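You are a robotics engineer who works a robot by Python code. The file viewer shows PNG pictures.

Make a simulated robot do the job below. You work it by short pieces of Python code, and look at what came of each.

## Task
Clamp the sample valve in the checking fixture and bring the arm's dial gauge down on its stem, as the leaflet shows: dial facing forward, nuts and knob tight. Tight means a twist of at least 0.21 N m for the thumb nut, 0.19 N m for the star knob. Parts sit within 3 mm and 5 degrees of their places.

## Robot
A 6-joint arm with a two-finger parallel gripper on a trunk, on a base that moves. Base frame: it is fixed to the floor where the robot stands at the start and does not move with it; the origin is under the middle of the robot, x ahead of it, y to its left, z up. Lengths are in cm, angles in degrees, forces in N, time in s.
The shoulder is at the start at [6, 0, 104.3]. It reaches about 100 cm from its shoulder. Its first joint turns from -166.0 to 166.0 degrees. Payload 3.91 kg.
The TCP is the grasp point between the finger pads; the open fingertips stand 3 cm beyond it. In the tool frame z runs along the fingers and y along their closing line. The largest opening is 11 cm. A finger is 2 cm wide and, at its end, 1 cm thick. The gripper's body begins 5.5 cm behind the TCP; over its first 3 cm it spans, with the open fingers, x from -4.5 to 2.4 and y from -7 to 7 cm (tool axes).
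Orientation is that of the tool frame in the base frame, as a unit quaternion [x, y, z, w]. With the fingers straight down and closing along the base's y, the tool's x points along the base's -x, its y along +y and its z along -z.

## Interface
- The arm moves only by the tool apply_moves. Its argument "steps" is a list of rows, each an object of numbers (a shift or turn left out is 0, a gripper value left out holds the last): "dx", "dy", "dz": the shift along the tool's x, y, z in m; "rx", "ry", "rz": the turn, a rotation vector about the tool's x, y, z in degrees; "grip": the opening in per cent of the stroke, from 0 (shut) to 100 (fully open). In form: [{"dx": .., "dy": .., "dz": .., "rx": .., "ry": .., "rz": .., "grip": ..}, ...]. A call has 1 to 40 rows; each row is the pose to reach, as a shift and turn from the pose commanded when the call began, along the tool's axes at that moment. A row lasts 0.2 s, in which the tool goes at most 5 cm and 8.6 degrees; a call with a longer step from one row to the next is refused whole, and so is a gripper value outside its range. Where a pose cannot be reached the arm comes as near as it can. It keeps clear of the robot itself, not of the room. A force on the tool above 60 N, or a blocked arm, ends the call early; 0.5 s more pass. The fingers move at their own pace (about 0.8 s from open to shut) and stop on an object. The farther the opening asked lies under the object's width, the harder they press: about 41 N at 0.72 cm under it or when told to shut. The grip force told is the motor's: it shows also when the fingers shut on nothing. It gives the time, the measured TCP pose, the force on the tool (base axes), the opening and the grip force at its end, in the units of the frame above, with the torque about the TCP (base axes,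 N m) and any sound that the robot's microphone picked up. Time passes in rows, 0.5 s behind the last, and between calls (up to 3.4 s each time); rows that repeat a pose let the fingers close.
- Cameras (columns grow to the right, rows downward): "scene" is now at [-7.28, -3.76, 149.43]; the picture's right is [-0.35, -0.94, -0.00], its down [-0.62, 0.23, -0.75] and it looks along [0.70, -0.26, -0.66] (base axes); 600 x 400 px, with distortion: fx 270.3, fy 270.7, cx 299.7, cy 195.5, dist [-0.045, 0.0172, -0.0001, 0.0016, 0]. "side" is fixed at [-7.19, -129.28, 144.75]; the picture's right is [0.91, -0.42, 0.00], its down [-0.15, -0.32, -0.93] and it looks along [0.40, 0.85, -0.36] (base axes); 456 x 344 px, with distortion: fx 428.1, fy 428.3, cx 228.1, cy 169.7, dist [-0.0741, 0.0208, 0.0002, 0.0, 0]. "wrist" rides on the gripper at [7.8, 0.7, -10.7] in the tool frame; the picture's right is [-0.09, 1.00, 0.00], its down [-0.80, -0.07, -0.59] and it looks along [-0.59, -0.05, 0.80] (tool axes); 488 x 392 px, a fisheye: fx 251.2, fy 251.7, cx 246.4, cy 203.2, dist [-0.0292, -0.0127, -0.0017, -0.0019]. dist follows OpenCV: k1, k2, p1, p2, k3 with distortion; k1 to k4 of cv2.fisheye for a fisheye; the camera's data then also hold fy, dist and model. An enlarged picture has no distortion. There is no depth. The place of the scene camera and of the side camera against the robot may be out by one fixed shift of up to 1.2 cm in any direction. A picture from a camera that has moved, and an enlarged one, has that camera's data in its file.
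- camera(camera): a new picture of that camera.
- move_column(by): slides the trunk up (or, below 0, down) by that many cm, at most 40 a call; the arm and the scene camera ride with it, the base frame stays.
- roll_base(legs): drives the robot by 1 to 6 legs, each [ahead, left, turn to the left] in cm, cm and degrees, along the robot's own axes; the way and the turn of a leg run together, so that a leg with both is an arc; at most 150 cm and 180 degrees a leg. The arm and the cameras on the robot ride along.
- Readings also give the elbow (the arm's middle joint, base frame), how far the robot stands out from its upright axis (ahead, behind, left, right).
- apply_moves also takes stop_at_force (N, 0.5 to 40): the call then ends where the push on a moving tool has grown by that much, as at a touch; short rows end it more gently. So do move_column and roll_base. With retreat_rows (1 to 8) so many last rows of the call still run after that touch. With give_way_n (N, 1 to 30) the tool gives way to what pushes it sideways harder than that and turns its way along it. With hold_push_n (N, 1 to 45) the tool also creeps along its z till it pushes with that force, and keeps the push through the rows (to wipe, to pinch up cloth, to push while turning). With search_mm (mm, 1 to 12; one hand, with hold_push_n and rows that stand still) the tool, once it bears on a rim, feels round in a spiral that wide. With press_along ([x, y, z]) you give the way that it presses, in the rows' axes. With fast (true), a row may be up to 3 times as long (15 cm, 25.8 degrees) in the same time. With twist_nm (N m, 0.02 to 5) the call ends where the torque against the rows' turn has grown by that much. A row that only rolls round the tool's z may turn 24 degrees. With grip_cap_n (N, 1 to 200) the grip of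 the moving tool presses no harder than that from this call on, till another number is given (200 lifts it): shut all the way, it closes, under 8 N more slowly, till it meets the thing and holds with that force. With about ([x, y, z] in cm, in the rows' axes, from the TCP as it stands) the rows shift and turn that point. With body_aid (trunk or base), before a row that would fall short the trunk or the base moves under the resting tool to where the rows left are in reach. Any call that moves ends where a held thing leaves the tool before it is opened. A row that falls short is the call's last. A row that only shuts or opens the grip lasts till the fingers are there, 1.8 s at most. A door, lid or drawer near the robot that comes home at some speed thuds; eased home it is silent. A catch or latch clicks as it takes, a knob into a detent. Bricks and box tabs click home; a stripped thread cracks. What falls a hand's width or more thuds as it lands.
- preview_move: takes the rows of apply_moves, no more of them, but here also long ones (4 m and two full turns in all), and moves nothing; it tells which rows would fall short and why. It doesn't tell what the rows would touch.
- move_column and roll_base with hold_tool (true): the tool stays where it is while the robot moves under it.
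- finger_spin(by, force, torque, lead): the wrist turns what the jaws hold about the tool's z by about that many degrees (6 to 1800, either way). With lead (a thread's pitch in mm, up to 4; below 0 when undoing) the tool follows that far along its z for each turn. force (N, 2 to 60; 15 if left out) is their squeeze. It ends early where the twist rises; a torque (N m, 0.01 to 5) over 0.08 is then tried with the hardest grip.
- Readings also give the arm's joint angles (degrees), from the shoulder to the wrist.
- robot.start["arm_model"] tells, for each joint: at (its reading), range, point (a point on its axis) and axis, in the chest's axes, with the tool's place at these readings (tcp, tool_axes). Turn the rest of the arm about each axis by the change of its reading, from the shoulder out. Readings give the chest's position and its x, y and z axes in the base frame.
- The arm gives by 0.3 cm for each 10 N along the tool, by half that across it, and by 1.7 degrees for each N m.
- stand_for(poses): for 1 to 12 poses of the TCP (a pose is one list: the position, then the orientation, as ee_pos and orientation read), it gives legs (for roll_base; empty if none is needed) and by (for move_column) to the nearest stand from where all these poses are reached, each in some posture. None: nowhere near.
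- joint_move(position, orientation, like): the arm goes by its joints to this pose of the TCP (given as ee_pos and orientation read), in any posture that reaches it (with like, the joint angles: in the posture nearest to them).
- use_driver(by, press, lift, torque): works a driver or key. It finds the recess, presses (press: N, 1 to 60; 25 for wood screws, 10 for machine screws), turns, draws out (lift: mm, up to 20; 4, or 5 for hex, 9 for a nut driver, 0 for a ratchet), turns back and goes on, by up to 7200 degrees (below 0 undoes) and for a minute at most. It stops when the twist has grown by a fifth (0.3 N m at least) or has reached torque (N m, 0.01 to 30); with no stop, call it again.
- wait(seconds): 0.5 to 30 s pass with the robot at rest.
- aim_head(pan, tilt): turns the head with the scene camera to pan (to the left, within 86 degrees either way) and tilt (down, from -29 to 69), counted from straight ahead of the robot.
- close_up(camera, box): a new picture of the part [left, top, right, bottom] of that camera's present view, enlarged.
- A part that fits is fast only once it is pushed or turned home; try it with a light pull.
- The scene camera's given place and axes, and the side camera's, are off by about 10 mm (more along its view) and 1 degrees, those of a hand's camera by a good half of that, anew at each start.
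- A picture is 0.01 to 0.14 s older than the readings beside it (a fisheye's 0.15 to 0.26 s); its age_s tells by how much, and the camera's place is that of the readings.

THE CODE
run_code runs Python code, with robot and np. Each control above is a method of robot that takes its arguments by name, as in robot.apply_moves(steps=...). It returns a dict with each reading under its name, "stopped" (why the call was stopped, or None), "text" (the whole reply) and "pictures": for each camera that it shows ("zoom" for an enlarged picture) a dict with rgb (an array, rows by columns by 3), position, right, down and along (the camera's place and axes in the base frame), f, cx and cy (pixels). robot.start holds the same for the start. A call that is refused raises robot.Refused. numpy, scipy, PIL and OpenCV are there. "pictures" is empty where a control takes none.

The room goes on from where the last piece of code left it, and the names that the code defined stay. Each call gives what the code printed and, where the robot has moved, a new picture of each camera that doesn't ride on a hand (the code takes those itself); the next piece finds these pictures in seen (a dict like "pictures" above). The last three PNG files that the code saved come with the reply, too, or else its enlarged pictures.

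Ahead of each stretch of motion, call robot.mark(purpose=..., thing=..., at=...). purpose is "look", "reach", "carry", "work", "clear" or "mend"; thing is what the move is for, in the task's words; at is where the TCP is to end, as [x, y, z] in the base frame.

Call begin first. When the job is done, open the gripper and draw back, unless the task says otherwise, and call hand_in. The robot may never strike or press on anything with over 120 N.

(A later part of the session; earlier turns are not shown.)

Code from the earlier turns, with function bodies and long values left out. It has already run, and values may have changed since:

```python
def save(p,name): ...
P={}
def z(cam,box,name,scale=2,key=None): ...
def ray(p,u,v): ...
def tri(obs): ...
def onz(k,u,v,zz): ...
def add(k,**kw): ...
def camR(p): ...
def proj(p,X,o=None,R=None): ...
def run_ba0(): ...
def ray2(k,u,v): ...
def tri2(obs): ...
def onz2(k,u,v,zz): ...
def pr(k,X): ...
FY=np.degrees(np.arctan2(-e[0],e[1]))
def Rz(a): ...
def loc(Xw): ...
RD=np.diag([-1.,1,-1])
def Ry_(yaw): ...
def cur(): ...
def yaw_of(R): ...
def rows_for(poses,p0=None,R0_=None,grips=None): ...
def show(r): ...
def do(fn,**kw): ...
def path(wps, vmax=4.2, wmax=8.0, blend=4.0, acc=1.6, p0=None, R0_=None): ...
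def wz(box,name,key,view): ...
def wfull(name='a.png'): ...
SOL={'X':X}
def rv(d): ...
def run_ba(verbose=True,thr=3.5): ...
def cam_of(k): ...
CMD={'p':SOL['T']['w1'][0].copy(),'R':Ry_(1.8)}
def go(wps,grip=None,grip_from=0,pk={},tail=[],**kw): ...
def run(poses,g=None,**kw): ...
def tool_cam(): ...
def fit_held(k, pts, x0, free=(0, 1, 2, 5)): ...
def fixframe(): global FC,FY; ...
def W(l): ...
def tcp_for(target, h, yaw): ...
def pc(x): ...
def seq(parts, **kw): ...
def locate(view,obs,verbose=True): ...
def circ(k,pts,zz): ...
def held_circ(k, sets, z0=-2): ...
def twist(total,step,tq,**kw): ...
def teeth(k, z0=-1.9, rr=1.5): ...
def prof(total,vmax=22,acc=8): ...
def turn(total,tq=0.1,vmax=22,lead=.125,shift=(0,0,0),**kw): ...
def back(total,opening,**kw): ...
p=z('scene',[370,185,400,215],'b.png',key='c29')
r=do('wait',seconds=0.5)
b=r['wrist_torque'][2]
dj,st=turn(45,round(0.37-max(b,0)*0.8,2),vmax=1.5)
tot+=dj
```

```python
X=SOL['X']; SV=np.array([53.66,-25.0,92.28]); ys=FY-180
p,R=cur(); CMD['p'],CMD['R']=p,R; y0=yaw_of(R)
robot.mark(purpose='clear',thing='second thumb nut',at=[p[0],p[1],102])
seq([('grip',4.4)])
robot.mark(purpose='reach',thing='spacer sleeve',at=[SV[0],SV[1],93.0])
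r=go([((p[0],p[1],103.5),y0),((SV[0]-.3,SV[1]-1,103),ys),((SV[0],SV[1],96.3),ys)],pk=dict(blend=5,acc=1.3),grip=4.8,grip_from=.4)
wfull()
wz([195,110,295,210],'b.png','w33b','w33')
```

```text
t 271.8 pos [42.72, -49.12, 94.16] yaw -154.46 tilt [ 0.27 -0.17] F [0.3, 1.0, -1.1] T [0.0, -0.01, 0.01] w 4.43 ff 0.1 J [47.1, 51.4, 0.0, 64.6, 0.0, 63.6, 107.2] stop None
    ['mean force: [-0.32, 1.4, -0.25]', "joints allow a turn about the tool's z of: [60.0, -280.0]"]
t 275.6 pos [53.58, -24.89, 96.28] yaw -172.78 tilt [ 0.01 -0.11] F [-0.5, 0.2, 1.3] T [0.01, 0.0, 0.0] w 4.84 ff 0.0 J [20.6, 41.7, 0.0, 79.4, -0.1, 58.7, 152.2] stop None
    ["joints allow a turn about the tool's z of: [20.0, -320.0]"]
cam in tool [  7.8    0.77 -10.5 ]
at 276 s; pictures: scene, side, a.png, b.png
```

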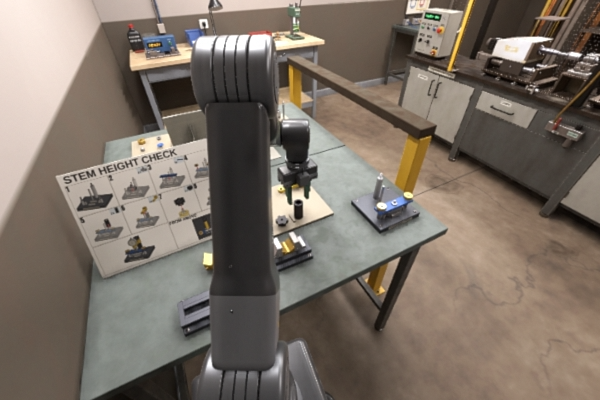

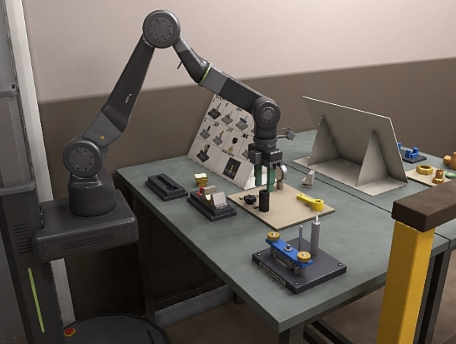

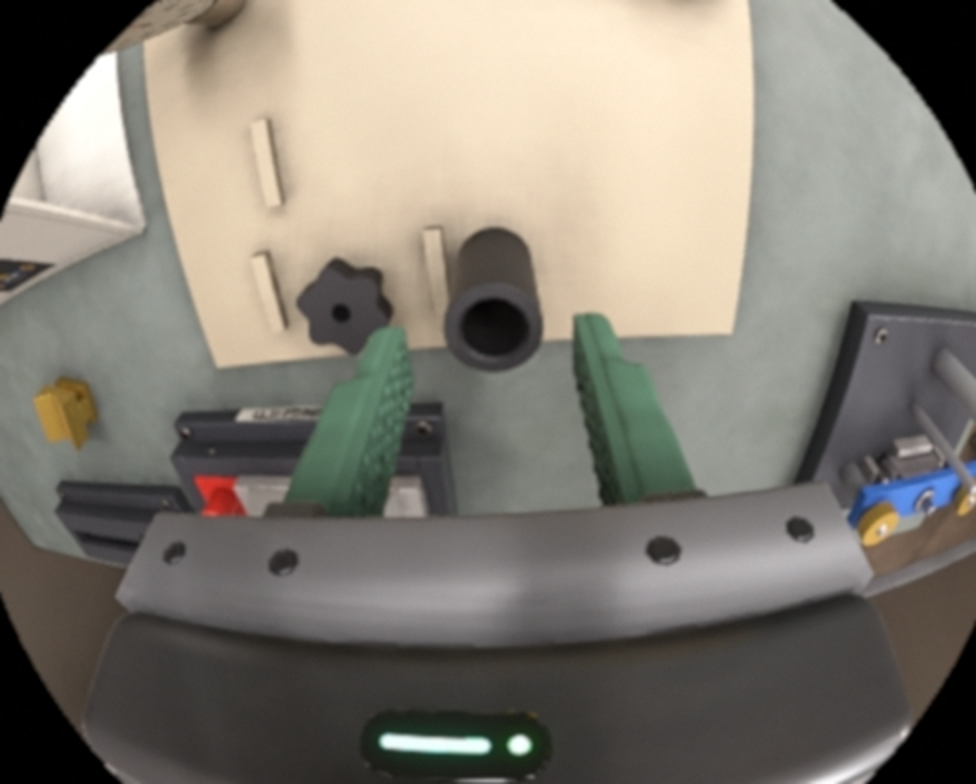

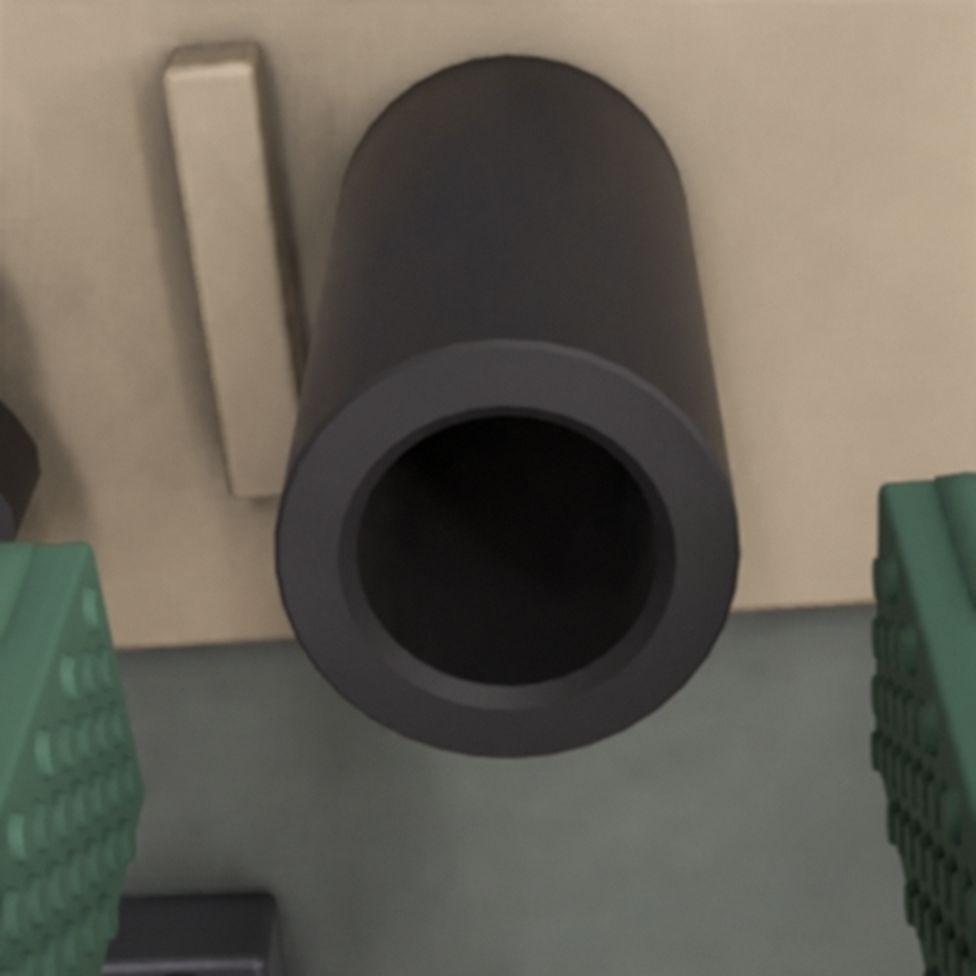

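```python
hs=held_circ('w33b',[(1.557,0,[(276,545),(739,550),(508,758),(510,340),(345,700),(670,697)])],z0=-4)
y1=yaw_of(cur()[1]); CMD['p']=SV-Rz(y1)@hs; print(CMD['p'])
wz([90,90,380,200],None,'w33a','w33')
r=go([((SV[0],SV[1],94.5),ys),((SV[0],SV[1],92.9),ys)],pk=dict(vmax=1.3,acc=.6),tail=[0],grip_cap_n=25)
wz([195,120,295,250],'a.png','w34b','w34')
```

```text
held [-0.21  0.09 -3.76] maxres 0.010
[ 53.44 -24.94  96.04]
t 278.1 pos [53.55, -25.0, 93.19] yaw -172.78 tilt [ 0.12 -0.11] F [-0.9, -0.3, 0.2] T [0.01, -0.03, 0.0] w 3.07 ff 22.0 J [20.8, 44.5, 0.0, 80.5, -0.1, 54.8, 152.1] stop None
    ["joints allow a turn about the tool's z of: [20.0, -320.0]"]
at 278 s; pictures: scene, side, a.png
```

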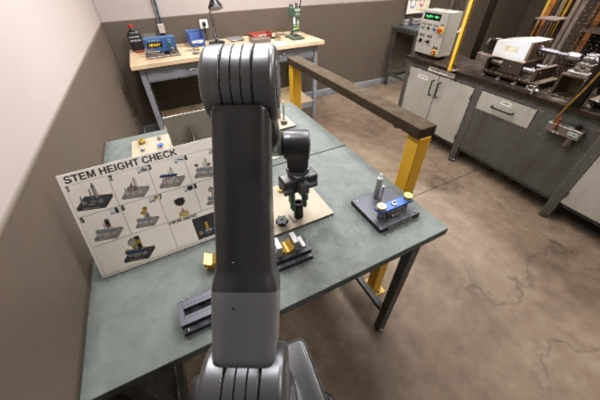

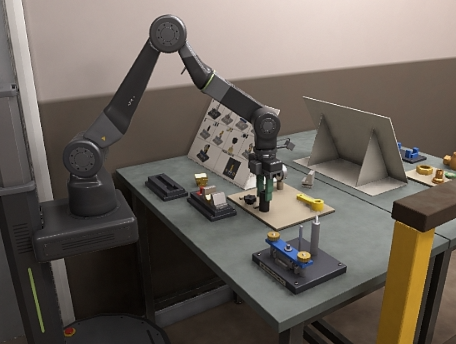

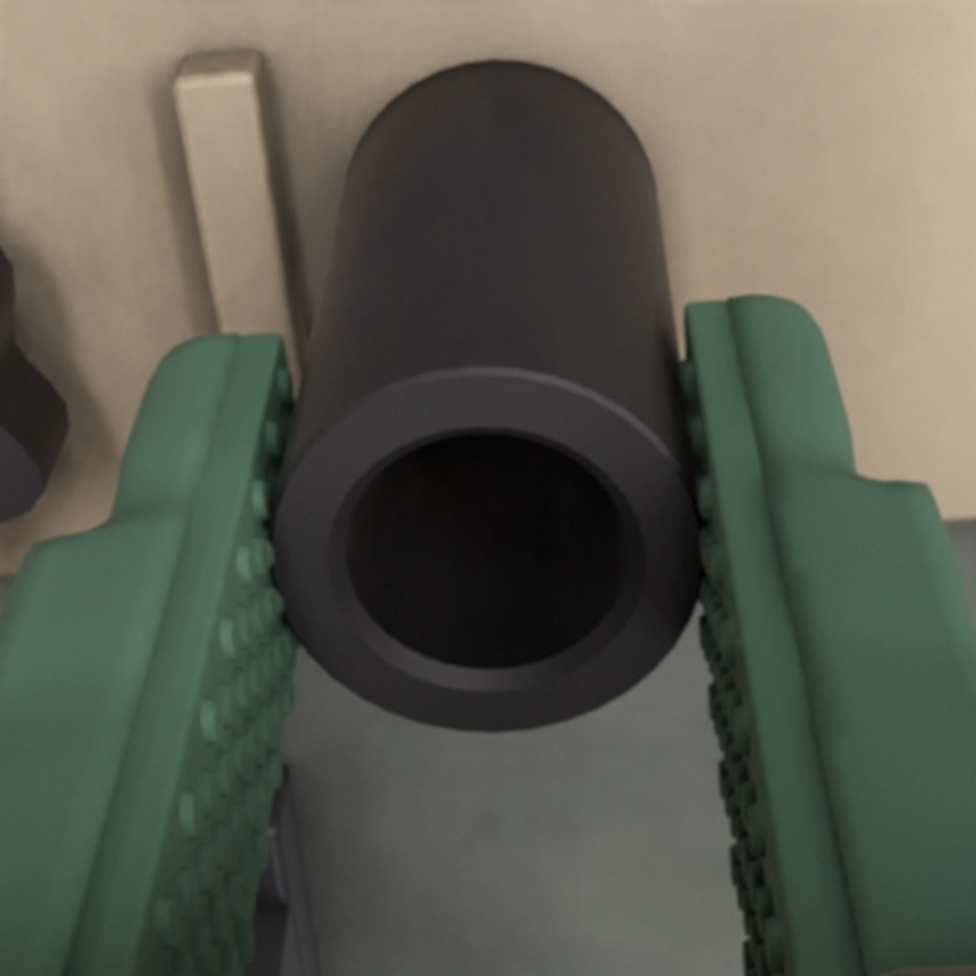

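```python
hs=held_circ('w34b',[(1.557,0,[(274,550),(701,555),(490,731),(487,366),(340,680),(640,681)]),(1.557,-6.5,[(497,60),(400,94),(600,98),(365,133),(636,138)])],z0=-1)
X=SOL['X']; COL=X['col'].copy(); print(COL, circ('w13a',[(697,530),(843,470),(800,425),(735,574)],X['colsh'][2]-.1))
CMD['p']=SV-Rz(-172.8)@hs; print(CMD['p'])
tgt=tcp_for(COL+[0,0,6.55+0.4],hs,ys); print(tgt)
robot.mark(purpose='carry',thing='spacer sleeve',at=list(tgt-[0,0,11]))
r=go([((SV[0],SV[1]-.5,108.5),ys),((tgt[0],tgt[1]+.3,108.5),ys),(tgt,ys)],pk=dict(blend=6,acc=1.3))
wfull()
p=z('side',[292,190,336,244],'b.png',key='s35'); p['view']='side'
p=z('scene',[366,150,402,190],'c.png',key='c35'); p['view']='scene1'
```

```text
held [ 0.   -0.   -0.91] maxres 0.083
[ 51.72 -53.73  97.43] (array([ 51.72, -53.72,  95.52]), np.float64(0.9643694056207125), np.float64(0.01592491929640316))
[ 53.66 -25.    93.19]
[ 51.72 -53.73 105.29]
t 281.6 pos [51.93, -53.84, 105.21] yaw -172.78 tilt [ 0.12 -0.11] F [-0.6, 0.1, -1.2] T [0.0, -0.03, 0.0] w 3.07 ff 21.8 J [44.2, 58.6, 0.0, 31.7, 0.0, 89.5, 128.6] stop None
    ["joints allow a turn about the tool's z of: [40.0, -300.0]"]
cam in tool [  7.9    0.62 -10.48]
at 282 s; pictures: scene, side, a.png, b.png, c.png
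```

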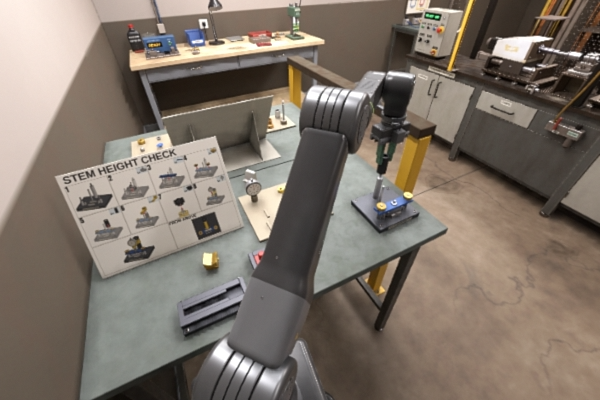

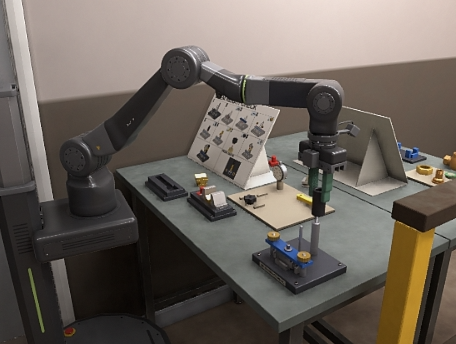

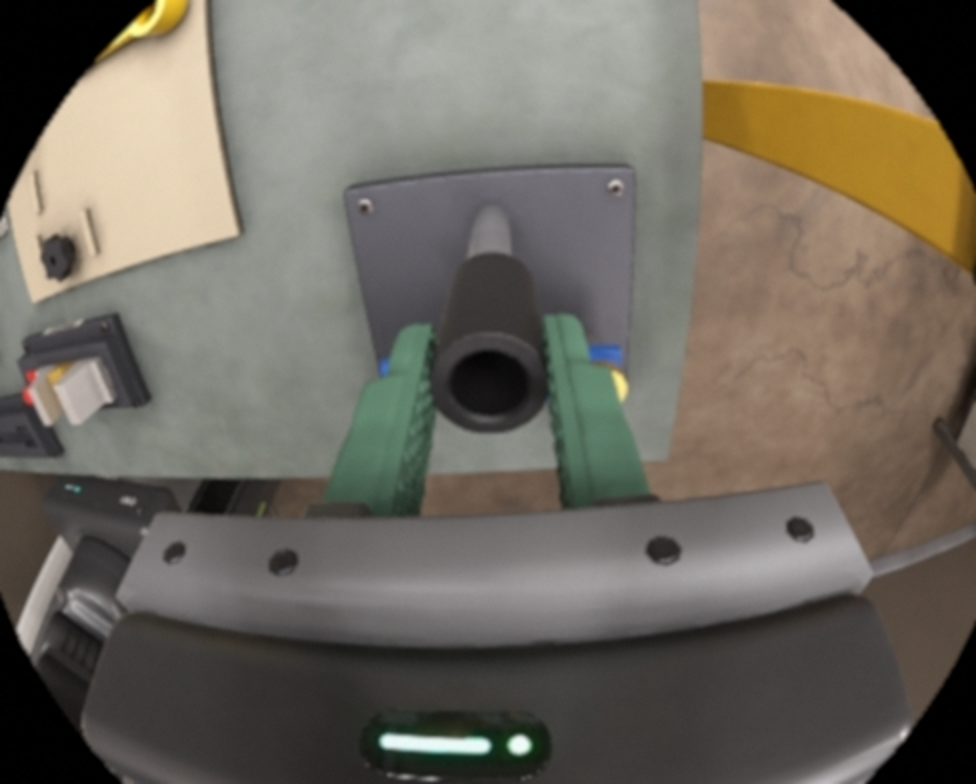

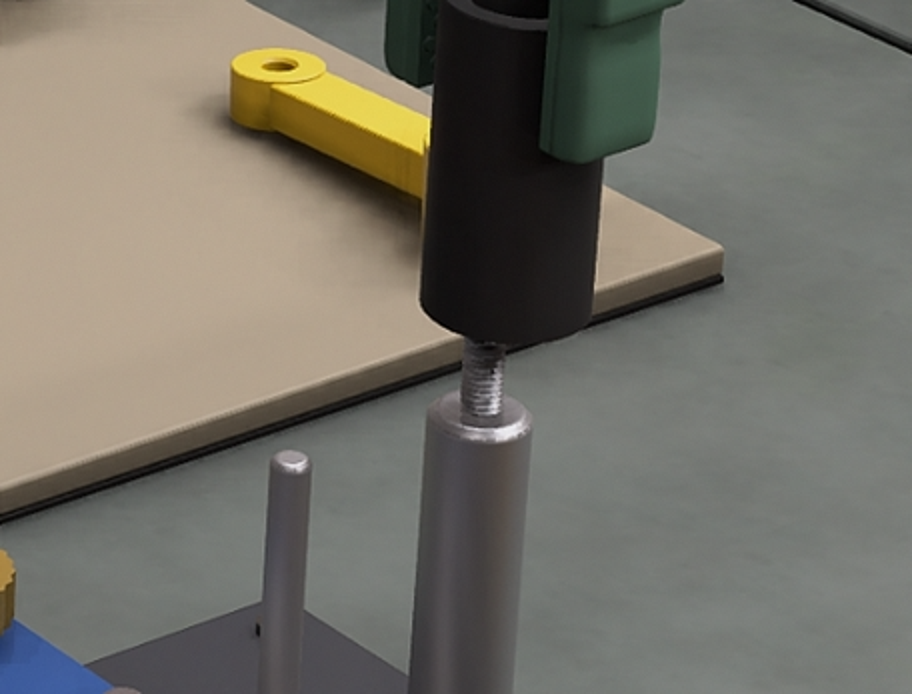

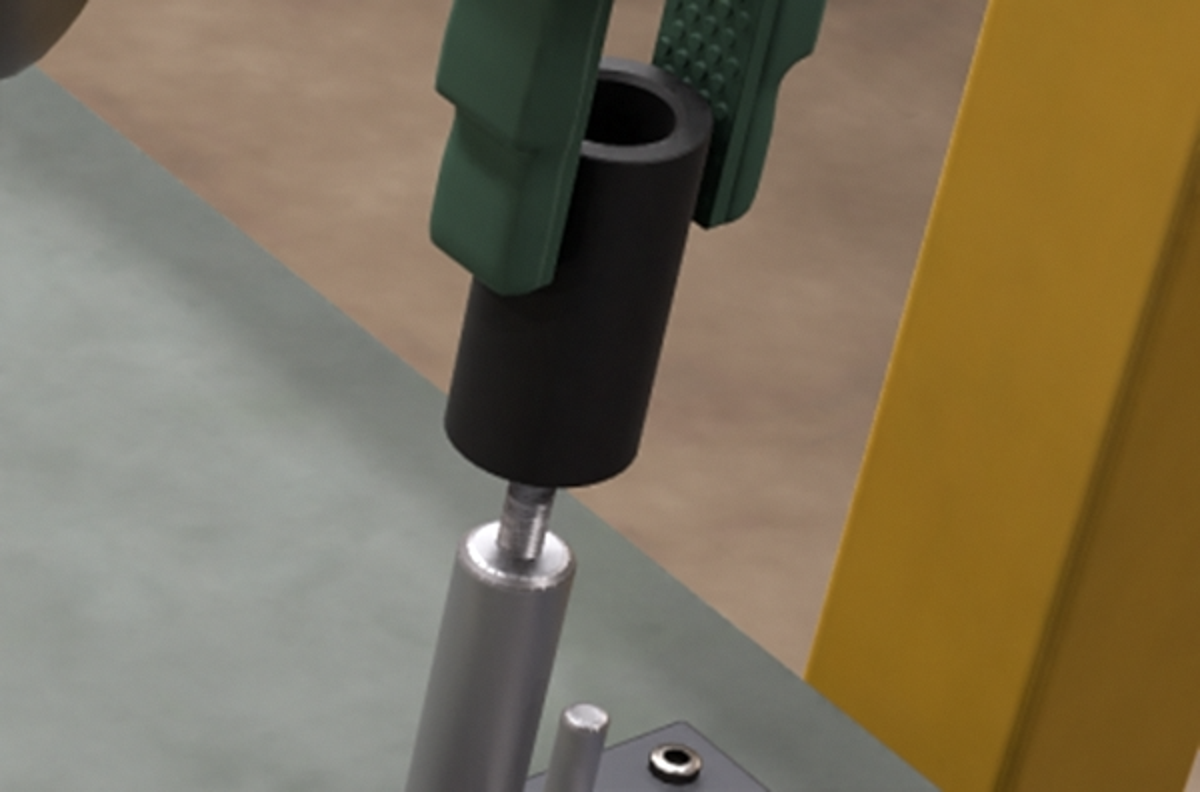

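```python
def axis2(views):
    # views: list of (key, left edge point, right edge point) of an upright cylinder; returns xy of its axis and radii
    A=[];b=[];hs_=[]
    for k,l,r_ in views:
        o,d1=ray2(k,*l); _,d2=ray2(k,*r_)
        d1=d1[:2]/np.linalg.norm(d1[:2]); d2=d2[:2]/np.linalg.norm(d2[:2]); m=(d1+d2); m/=np.linalg.norm(m)
        n=np.array([-m[1],m[0]]); A.append(n); b.append(n@o[:2]); hs_.append((o,abs(d1@n)))
    c=np.linalg.lstsq(np.array(A),np.array(b),rcond=None)[0]
    return c,[round(float(np.linalg.norm(c-o[:2])*h),3) for o,h in hs_]
a=axis2([('s35',(420,298),(594,310)),('c35',(445,418),(639,448))])
b=axis2([('s35',(425,440),(532,445)),('c35',(455,565),(573,585))])
print(a,b,a[0]-b[0])
wz([150,60,340,230],'a.png','w35a','w35')
```

```text
(array([ 52.1 , -53.83]), [1.609, 1.591]) (array([ 51.79, -53.67]), [0.999, 0.987]) [ 0.31 -0.16]
at 282 s; pictures: a.png
```

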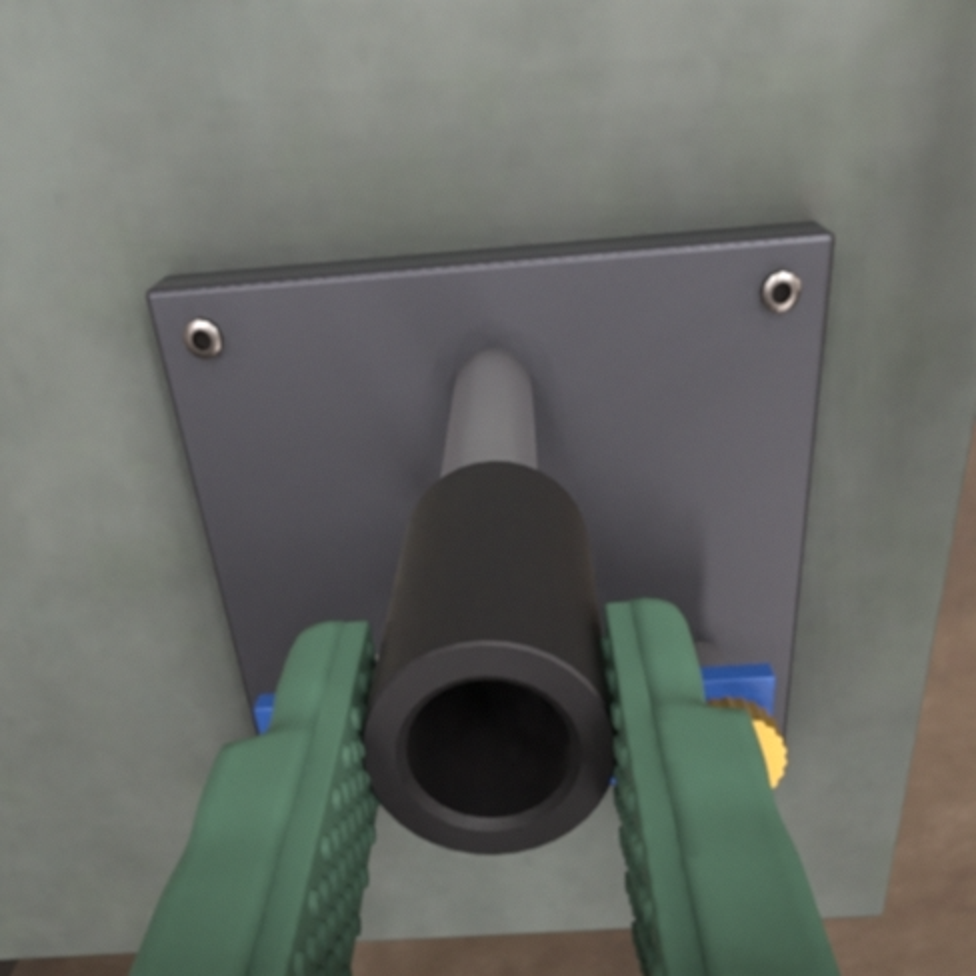

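```python
p1=CMD['p']-[0.31,-0.16,0]
r=run([(p1+[.1,-.05,-.2],Ry_(ys)),(p1-[0,0,.7],Ry_(ys)),(p1-[0,0,1.3],Ry_(ys)),(p1-[0,0,1.6],Ry_(ys))])
p=z('side',[292,190,336,244],'b.png',key='s36'); p['view']='side'
p=z('scene',[366,150,402,190],'c.png',key='c36'); p['view']='scene1'
```

```text
t 282.7 pos [51.47, -53.65, 103.58] yaw -172.78 tilt [ 0.12 -0.11] F [0.0, -0.2, 0.2] T [-0.01, 0.03, -0.01] w 3.07 ff 21.7 J [44.3, 58.4, 0.0, 34.5, 0.0, 86.9, 128.5] stop None
    ["joints allow a turn about the tool's z of: [40.0, -300.0]"]
at 283 s; pictures: scene, side, b.png, c.png
```

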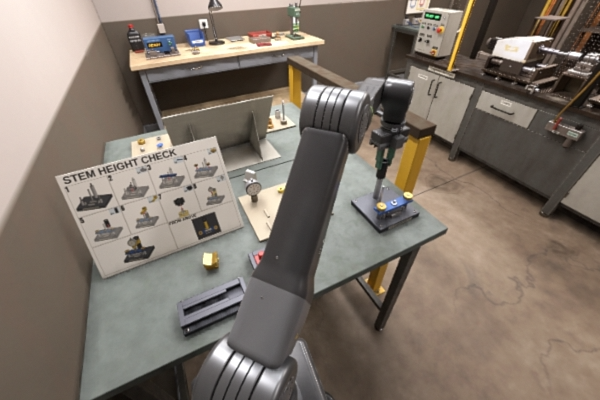

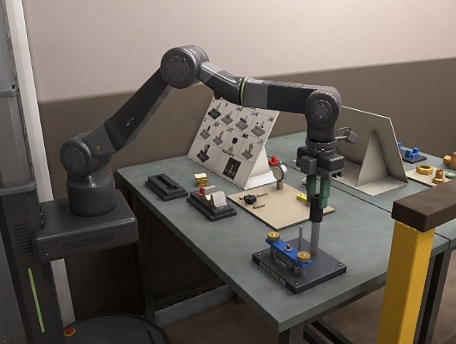

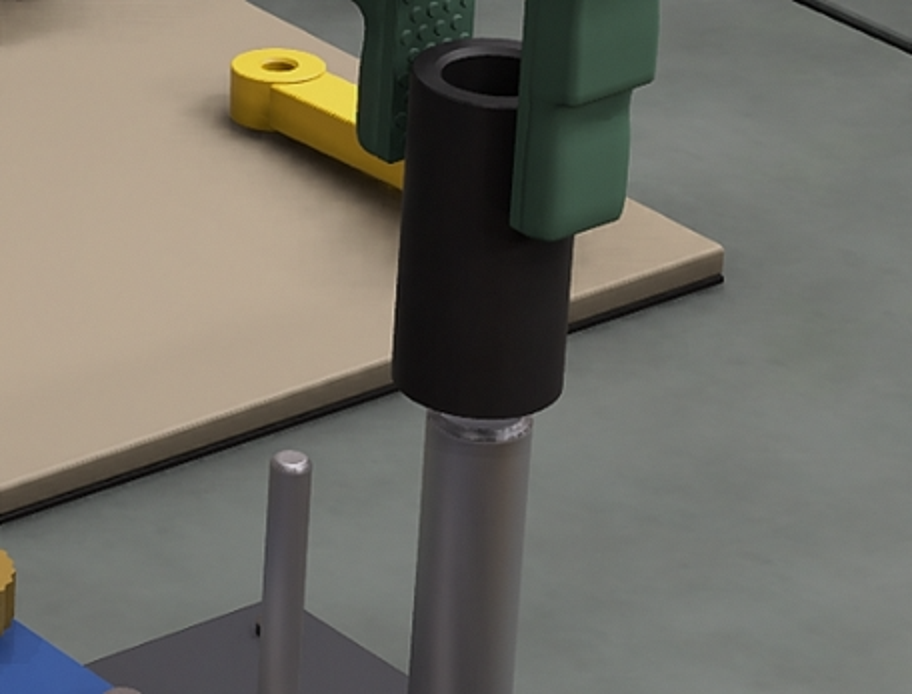

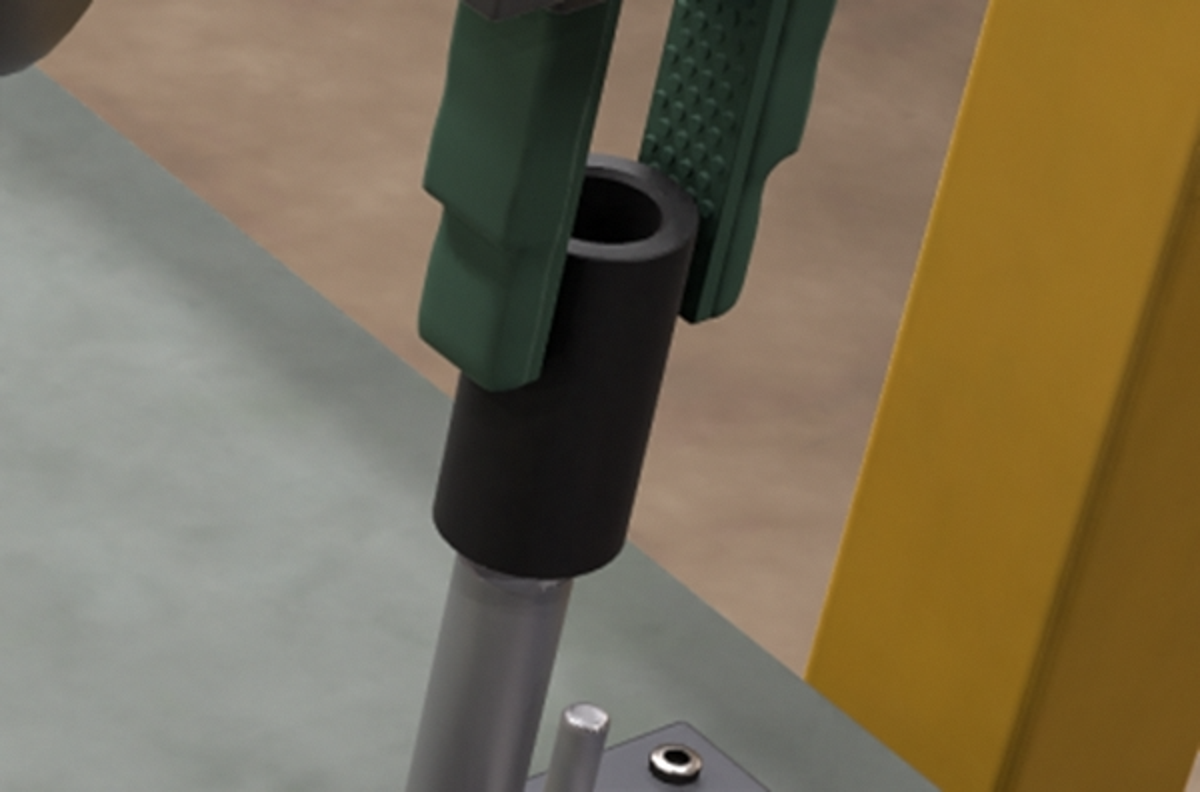

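```python
a=axis2([('s36',(392,373),(564,385)),('c36',(433,510),(626,540))])
print(a,a[0]-b[0])
```

```text
(array([ 51.68, -53.65]), [1.6, 1.594]) [-0.11  0.01]
at 283 s; pictures: none, as the robot has not moved
```

```python
p1=CMD['p']+[0.08,-0.01,0]
hs_=[.15,.35,.6,.9,1.3]+list(np.arange(1.8,8.9,.5))+[9.05,9.25,9.4,9.55,9.7]
r=run([(p1-[0,0,h],Ry_(ys)) for h in hs_],stop_at_force=8)
p=z('side',[285,205,345,275],'b.png',key='s37'); p['view']='side'
```

```text
t 287.9 pos [51.55, -53.62, 94.2] yaw -172.78 tilt [0.11 0.01] F [-0.2, 1.5, 4.7] T [0.13, -0.02, -0.02] w 3.07 ff 22.5 J [44.3, 63.1, 0.0, 40.7, 0.0, 76.0, 128.5] stop None
    ["joints allow a turn about the tool's z of: [40.0, -300.0]"]
at 288 s; pictures: scene, side, b.png
```

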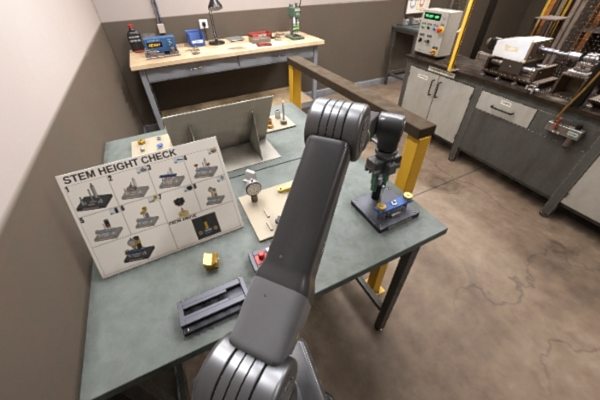

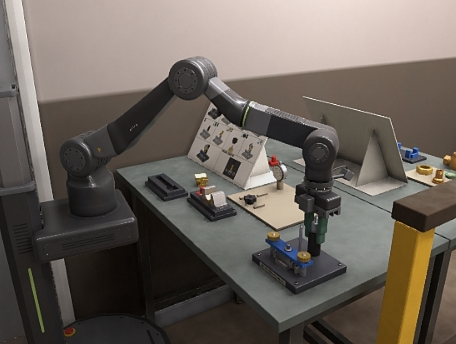

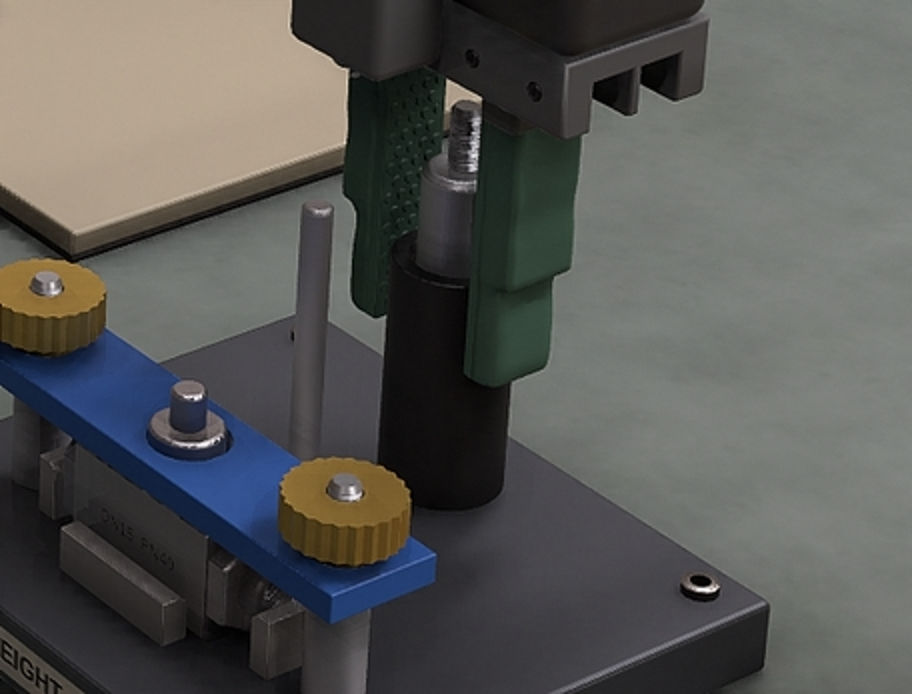

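```python
X=SOL['X']; AB=np.array([68.80,-31.75,88.5]); e=X['armsm']-AB; ya=np.degrees(np.arctan2(e[1],e[0]))-180; print(ya,np.linalg.norm(e[:2]))
CMD['p']=np.array([51.68,-53.7,94.0]); p=CMD['p'].copy()
robot.mark(purpose='clear',thing='spacer sleeve',at=[p[0],p[1],103])
seq([('grip',4.6)])
robot.mark(purpose='reach',thing='gauge arm',at=[AB[0],AB[1],89.5])
r=go([((p[0],p[1],106),ys),((AB[0]-.5,AB[1]-.7,103),ya-5),((AB[0],AB[1],96),ya),((AB[0],AB[1],92.5),ya)],pk=dict(blend=4,acc=1.3),grip=5.0,grip_from=.4)
wfull()
wz([180,10,310,210],'b.png','w38a','w38')
wz([200,115,290,205],'c.png','w38b','w38')
```

```text
-85.99640839237823 8.421618048727348
t 289.1 pos [51.58, -53.67, 94.17] yaw -172.78 tilt [0. 0.] F [0.6, 0.2, -0.9] T [0.03, -0.03, 0.01] w 4.56 ff 0.0 J [44.3, 63.2, 0.0, 40.5, 0.0, 76.2, 128.5] stop None
    ['mean force: [-0.42, -0.15, 0.29]', "joints allow a turn about the tool's z of: [40.0, -300.0]"]
t 293.3 pos [68.66, -31.52, 92.49] yaw -85.54 tilt [0. 0.] F [-0.7, 0.1, 0.4] T [0.0, -0.01, 0.02] w 4.97 ff 0.1 J [21.3, 63.7, 0.0, 42.2, -0.1, 74.1, 64.4] stop None
    ["joints allow a turn about the tool's z of: [100.0, -230.0]"]
cam in tool [  7.8    0.69 -10.63]
at 293 s; pictures: scene, side, a.png, b.png, c.png
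```

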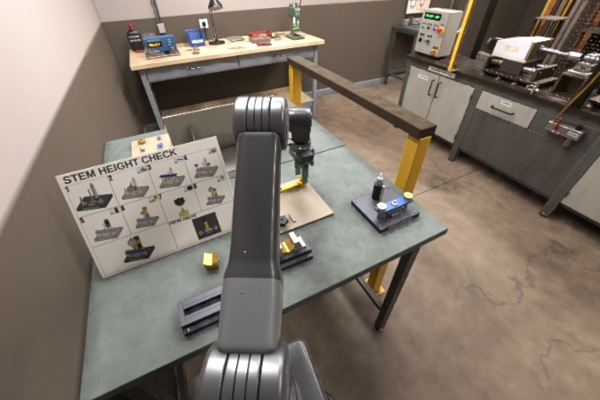

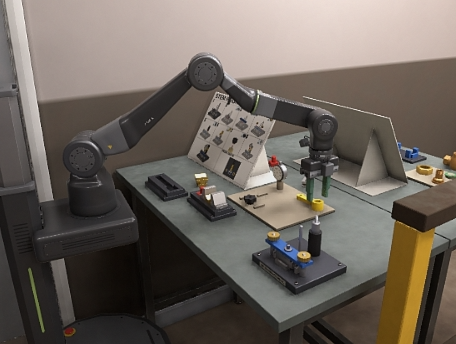

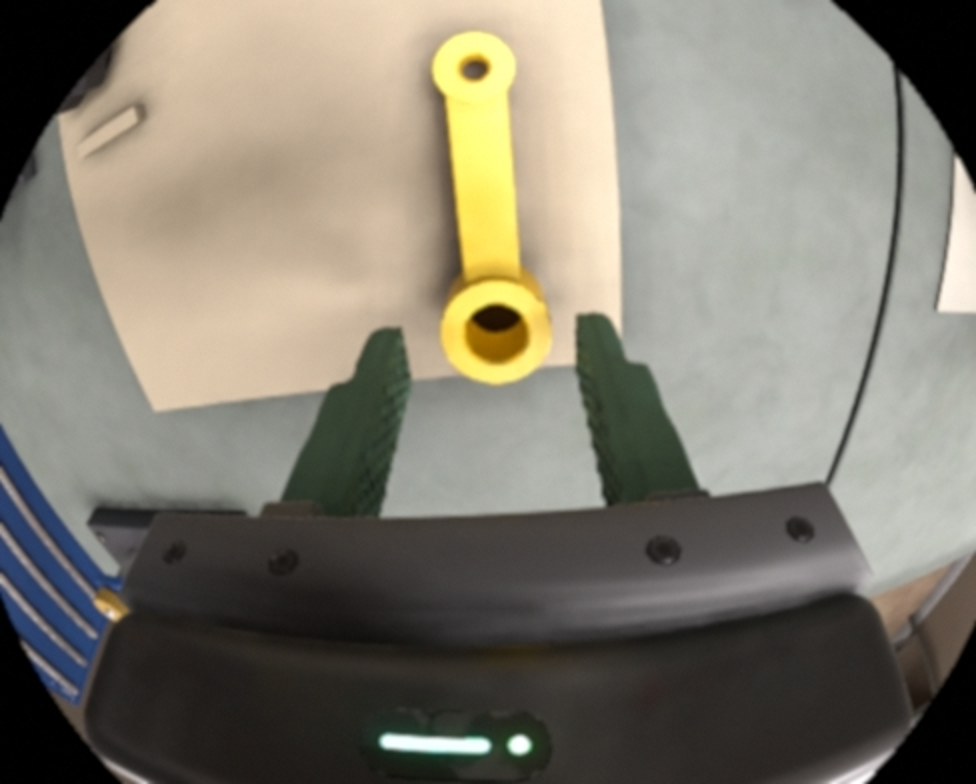

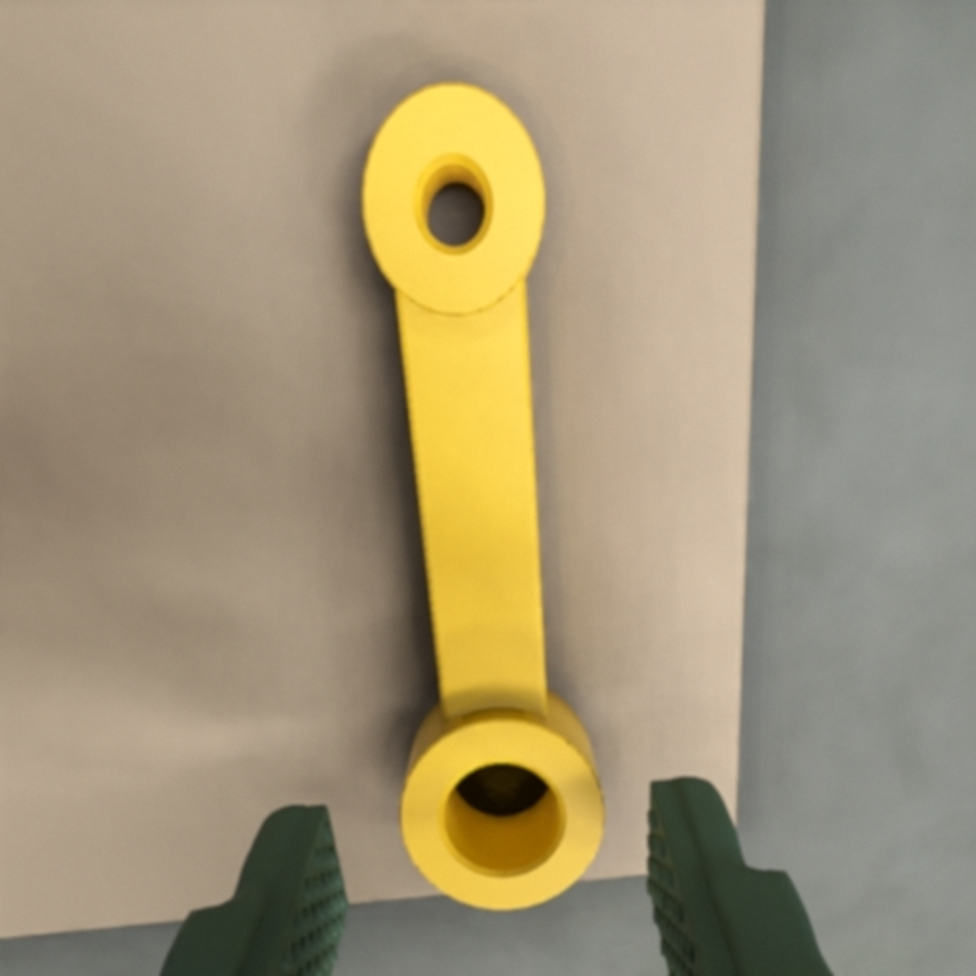

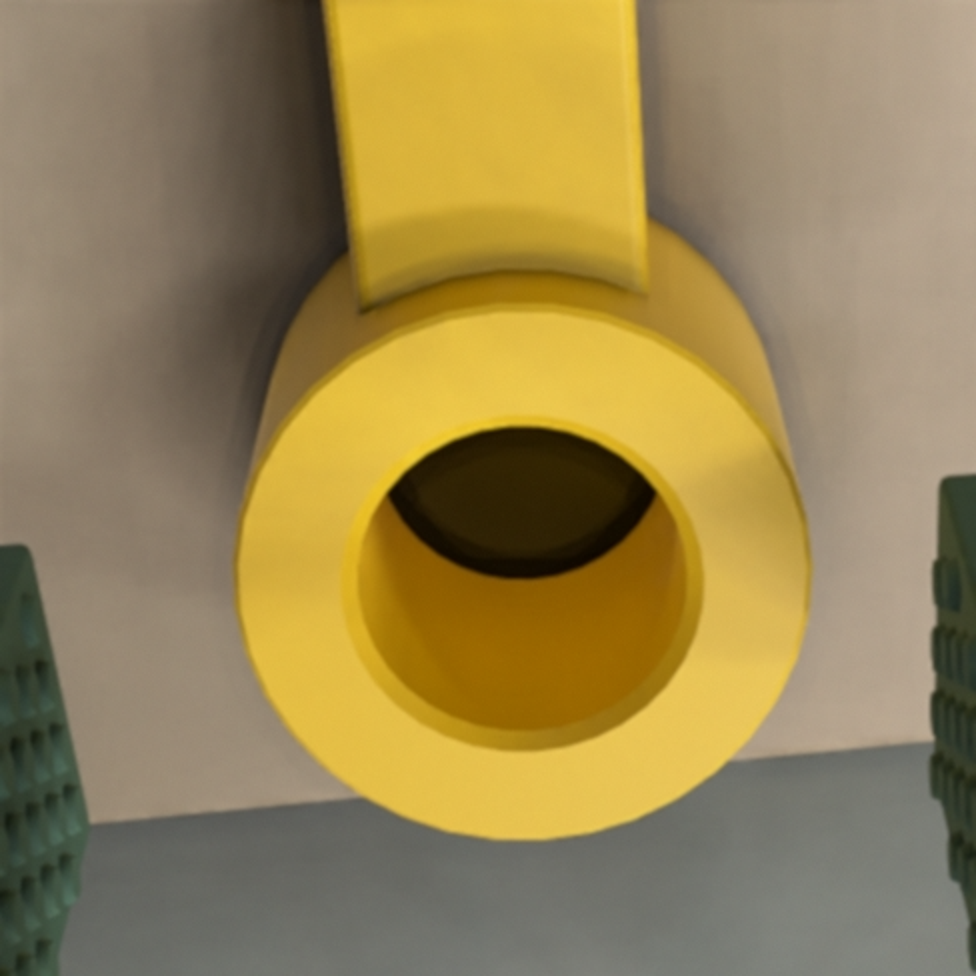

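```python
def hcirc(k,pts,zz):
    mt,mR=SOL['M']; p=P[k]; Q=[]
    for u,v in pts:
        s=p['scale']; d=RD@mR@np.array([((u+.5)/s-.5-p['cx'])/p['f'],((v+.5)/s-.5-p['cy'])/p['f'],1]); o=RD@mt
        Q.append((o+d*(zz-o[2])/d[2])[:2])
    Q=np.array(Q)
    if len(Q)<3: return Q
    A=np.c_[2*Q,np.ones(len(Q))]; s=np.linalg.lstsq(A,(Q**2).sum(1),rcond=None)[0]
    rr=np.sqrt(s[2]+s[0]**2+s[1]**2); return np.array([s[0],s[1],zz]),round(rr,3),round(np.abs(np.linalg.norm(Q-s[:2],axis=1)-rr).max(),3)
for zz in [-3.9,-4.0,-4.1]:
    a=hcirc('w38b',[(235,570),(811,570),(525,841),(520,308),(330,778),(720,772)],zz); a2=hcirc('w38b',[(341,580),(703,582),(525,751),(520,415)],zz)
    b_=hcirc('w38a',[(363,195),(545,198),(452,83),(460,314)],zz-1.25); b2=hcirc('w38a',[(415,203),(493,205),(453,152),(455,254)],zz-1.25)
    print(a,a2,b_,b2,np.linalg.norm((a[0]-b_[0])[:2]))
print(hcirc('w38a',[(397,295),(527,285)],-5.3),hcirc('w38a',[(440,700),(547,695)],-5.3),hcirc('w38a',[(427,212),(485,214)],-6.2))
```

```text
(array([ 0.06,  0.15, -3.9 ]), np.float64(1.79), np.float64(0.042)) (array([ 0.04,  0.15, -3.9 ]), np.float64(1.125), np.float64(0.024)) (array([-8.25,  0.19, -5.15]), np.float64(1.163), np.float64(0.011)) (array([-8.26,  0.19, -5.15]), np.float64(0.507), np.float64(0.003)) 8.312987630552076
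(array([ 0.12,  0.14, -4.  ]), np.float64(1.803), np.float64(0.042)) (array([ 0.09,  0.15, -4.  ]), np.float64(1.133), np.float64(0.024)) (array([-8.25,  0.19, -5.25]), np.float64(1.171), np.float64(0.011)) (array([-8.26,  0.19, -5.25]), np.float64(0.51), np.float64(0.003)) 8.37217634116235
(array([ 0.17,  0.14, -4.1 ]), np.float64(1.816), np.float64(0.042)) (array([ 0.14,  0.14, -4.1 ]), np.float64(1.141), np.float64(0.024)) (array([-8.26,  0.19, -5.35]), np.float64(1.178), np.float64(0.012)) (array([-8.27,  0.19, -5.35]), np.float64(0.513), np.float64(0.003)) 8.431365067110242
[[-7.38 -0.7 ]
 [-7.34  1.08]] [[-1.65 -0.8 ]
 [-1.59  1.06]] [[-8.27 -0.23]
 [-8.18  0.57]]
at 293 s; pictures: none, as the robot has not moved
```

```python
y1=yaw_of(cur()[1]); CMD['p']=AB-Rz(y1)@np.array([.16,.14,-4.1]); print(CMD['p'])
r=go([((AB[0],AB[1],90.8),ya),((AB[0],AB[1],89.4),ya)],pk=dict(vmax=1.3,acc=.6),tail=[0],grip_cap_n=30)
wz([180,10,310,230],'a.png','w39a','w39')
```

```text
[ 68.65 -31.6   92.6 ]
t 295.7 pos [68.73, -31.73, 89.26] yaw -85.70 tilt [ 0.08 -0.08] F [0.1, 0.8, 0.0] T [0.04, 0.03, 0.03] w 3.52 ff 24.2 J [21.5, 66.0, 0.0, 42.8, 0.0, 71.0, 64.2] stop None
    ["joints allow a turn about the tool's z of: [100.0, -230.0]"]
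at 296 s; pictures: scene, side, a.png
```

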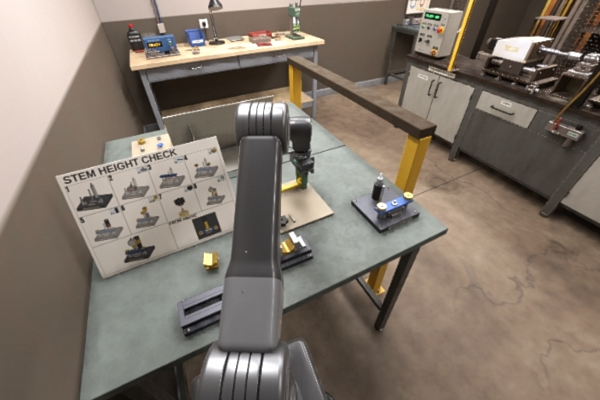

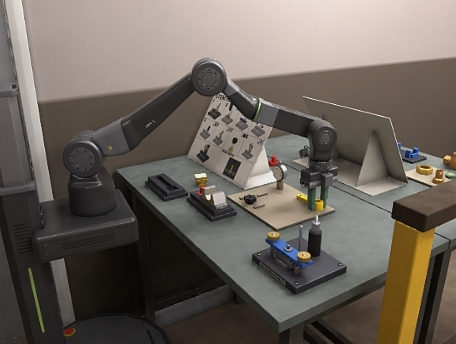

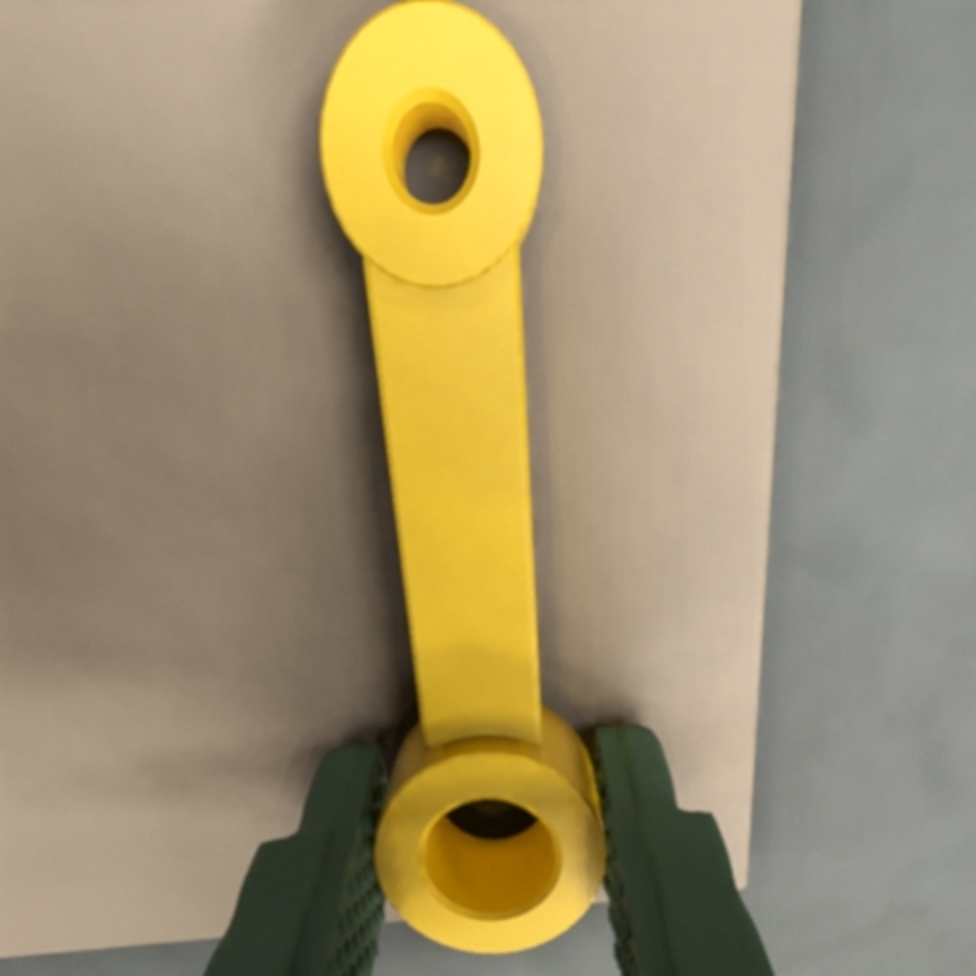

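```python
for zz in [-.8,-.9,-1.0]:
    a=hcirc('w39a',[(375,856),(605,855),(493,954),(488,752)],zz); b_=hcirc('w39a',[(320,135),(543,145),(438,286),(430,0)],zz-1.25); print(a,b_,np.linalg.norm((a[0]-b_[0])[:2]))
ha=hcirc('w39a',[(375,856),(605,855),(493,954),(488,752)],-.85)[0]; sm=hcirc('w39a',[(320,135),(543,145),(438,286),(430,0)],-2.1)[0]
ay=np.degrees(np.arctan2(-(sm-ha)[1],-(sm-ha)[0])); print('arm yaw in hand',ay)
CMD['p']=AB-Rz(-85.7)@ha
yf=FY-ay+2.5
tgt=tcp_for(COL+[0,0,2.8+0.4],ha,yf); print(tgt)
robot.mark(purpose='carry',thing='gauge arm',at=list(tgt-[0,0,4.5]))
r=go([((AB[0]-.3,AB[1]-.3,105),ya+5),((tgt[0]+.3,tgt[1]+.3,105),yf-3),(tgt,yf)],pk=dict(blend=5,acc=1.3))
wz([130,10,350,240],'a.png','w40a','w40')
p=z('side',[285,190,336,244],'b.png',key='s40'); p['view']='side'
p=z('scene',[366,155,402,195],'c.png',key='c40'); p['view']='scene1'
```

```text
(array([ 0.1 , -0.02, -0.8 ]), np.float64(1.847), np.float64(0.06)) (array([-8.4 ,  0.08, -2.05]), np.float64(1.189), np.float64(0.018)) 8.509097435272054
(array([ 0.17, -0.03, -0.9 ]), np.float64(1.864), np.float64(0.061)) (array([-8.41,  0.08, -2.15]), np.float64(1.199), np.float64(0.019)) 8.586735882554018
(array([ 0.24, -0.04, -1.  ]), np.float64(1.881), np.float64(0.062)) (array([-8.42,  0.07, -2.25]), np.float64(1.209), np.float64(0.019)) 8.664374385331598
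arm yaw in hand -0.7040975046803776
[ 51.58 -53.73 101.48]
t 300.1 pos [51.74, -53.99, 101.23] yaw 10.44 tilt [-0.23 -0.02] F [-0.3, -0.1, -1.4] T [0.03, -0.04, 0.01] w 3.52 ff 24.6 J [44.3, 60.1, 0.0, 34.9, -0.1, 85.0, -54.7] stop None
    ["joints allow a turn about the tool's z of: [220.0, -110.0]"]
at 300 s; pictures: scene, side, a.png, b.png, c.png
```

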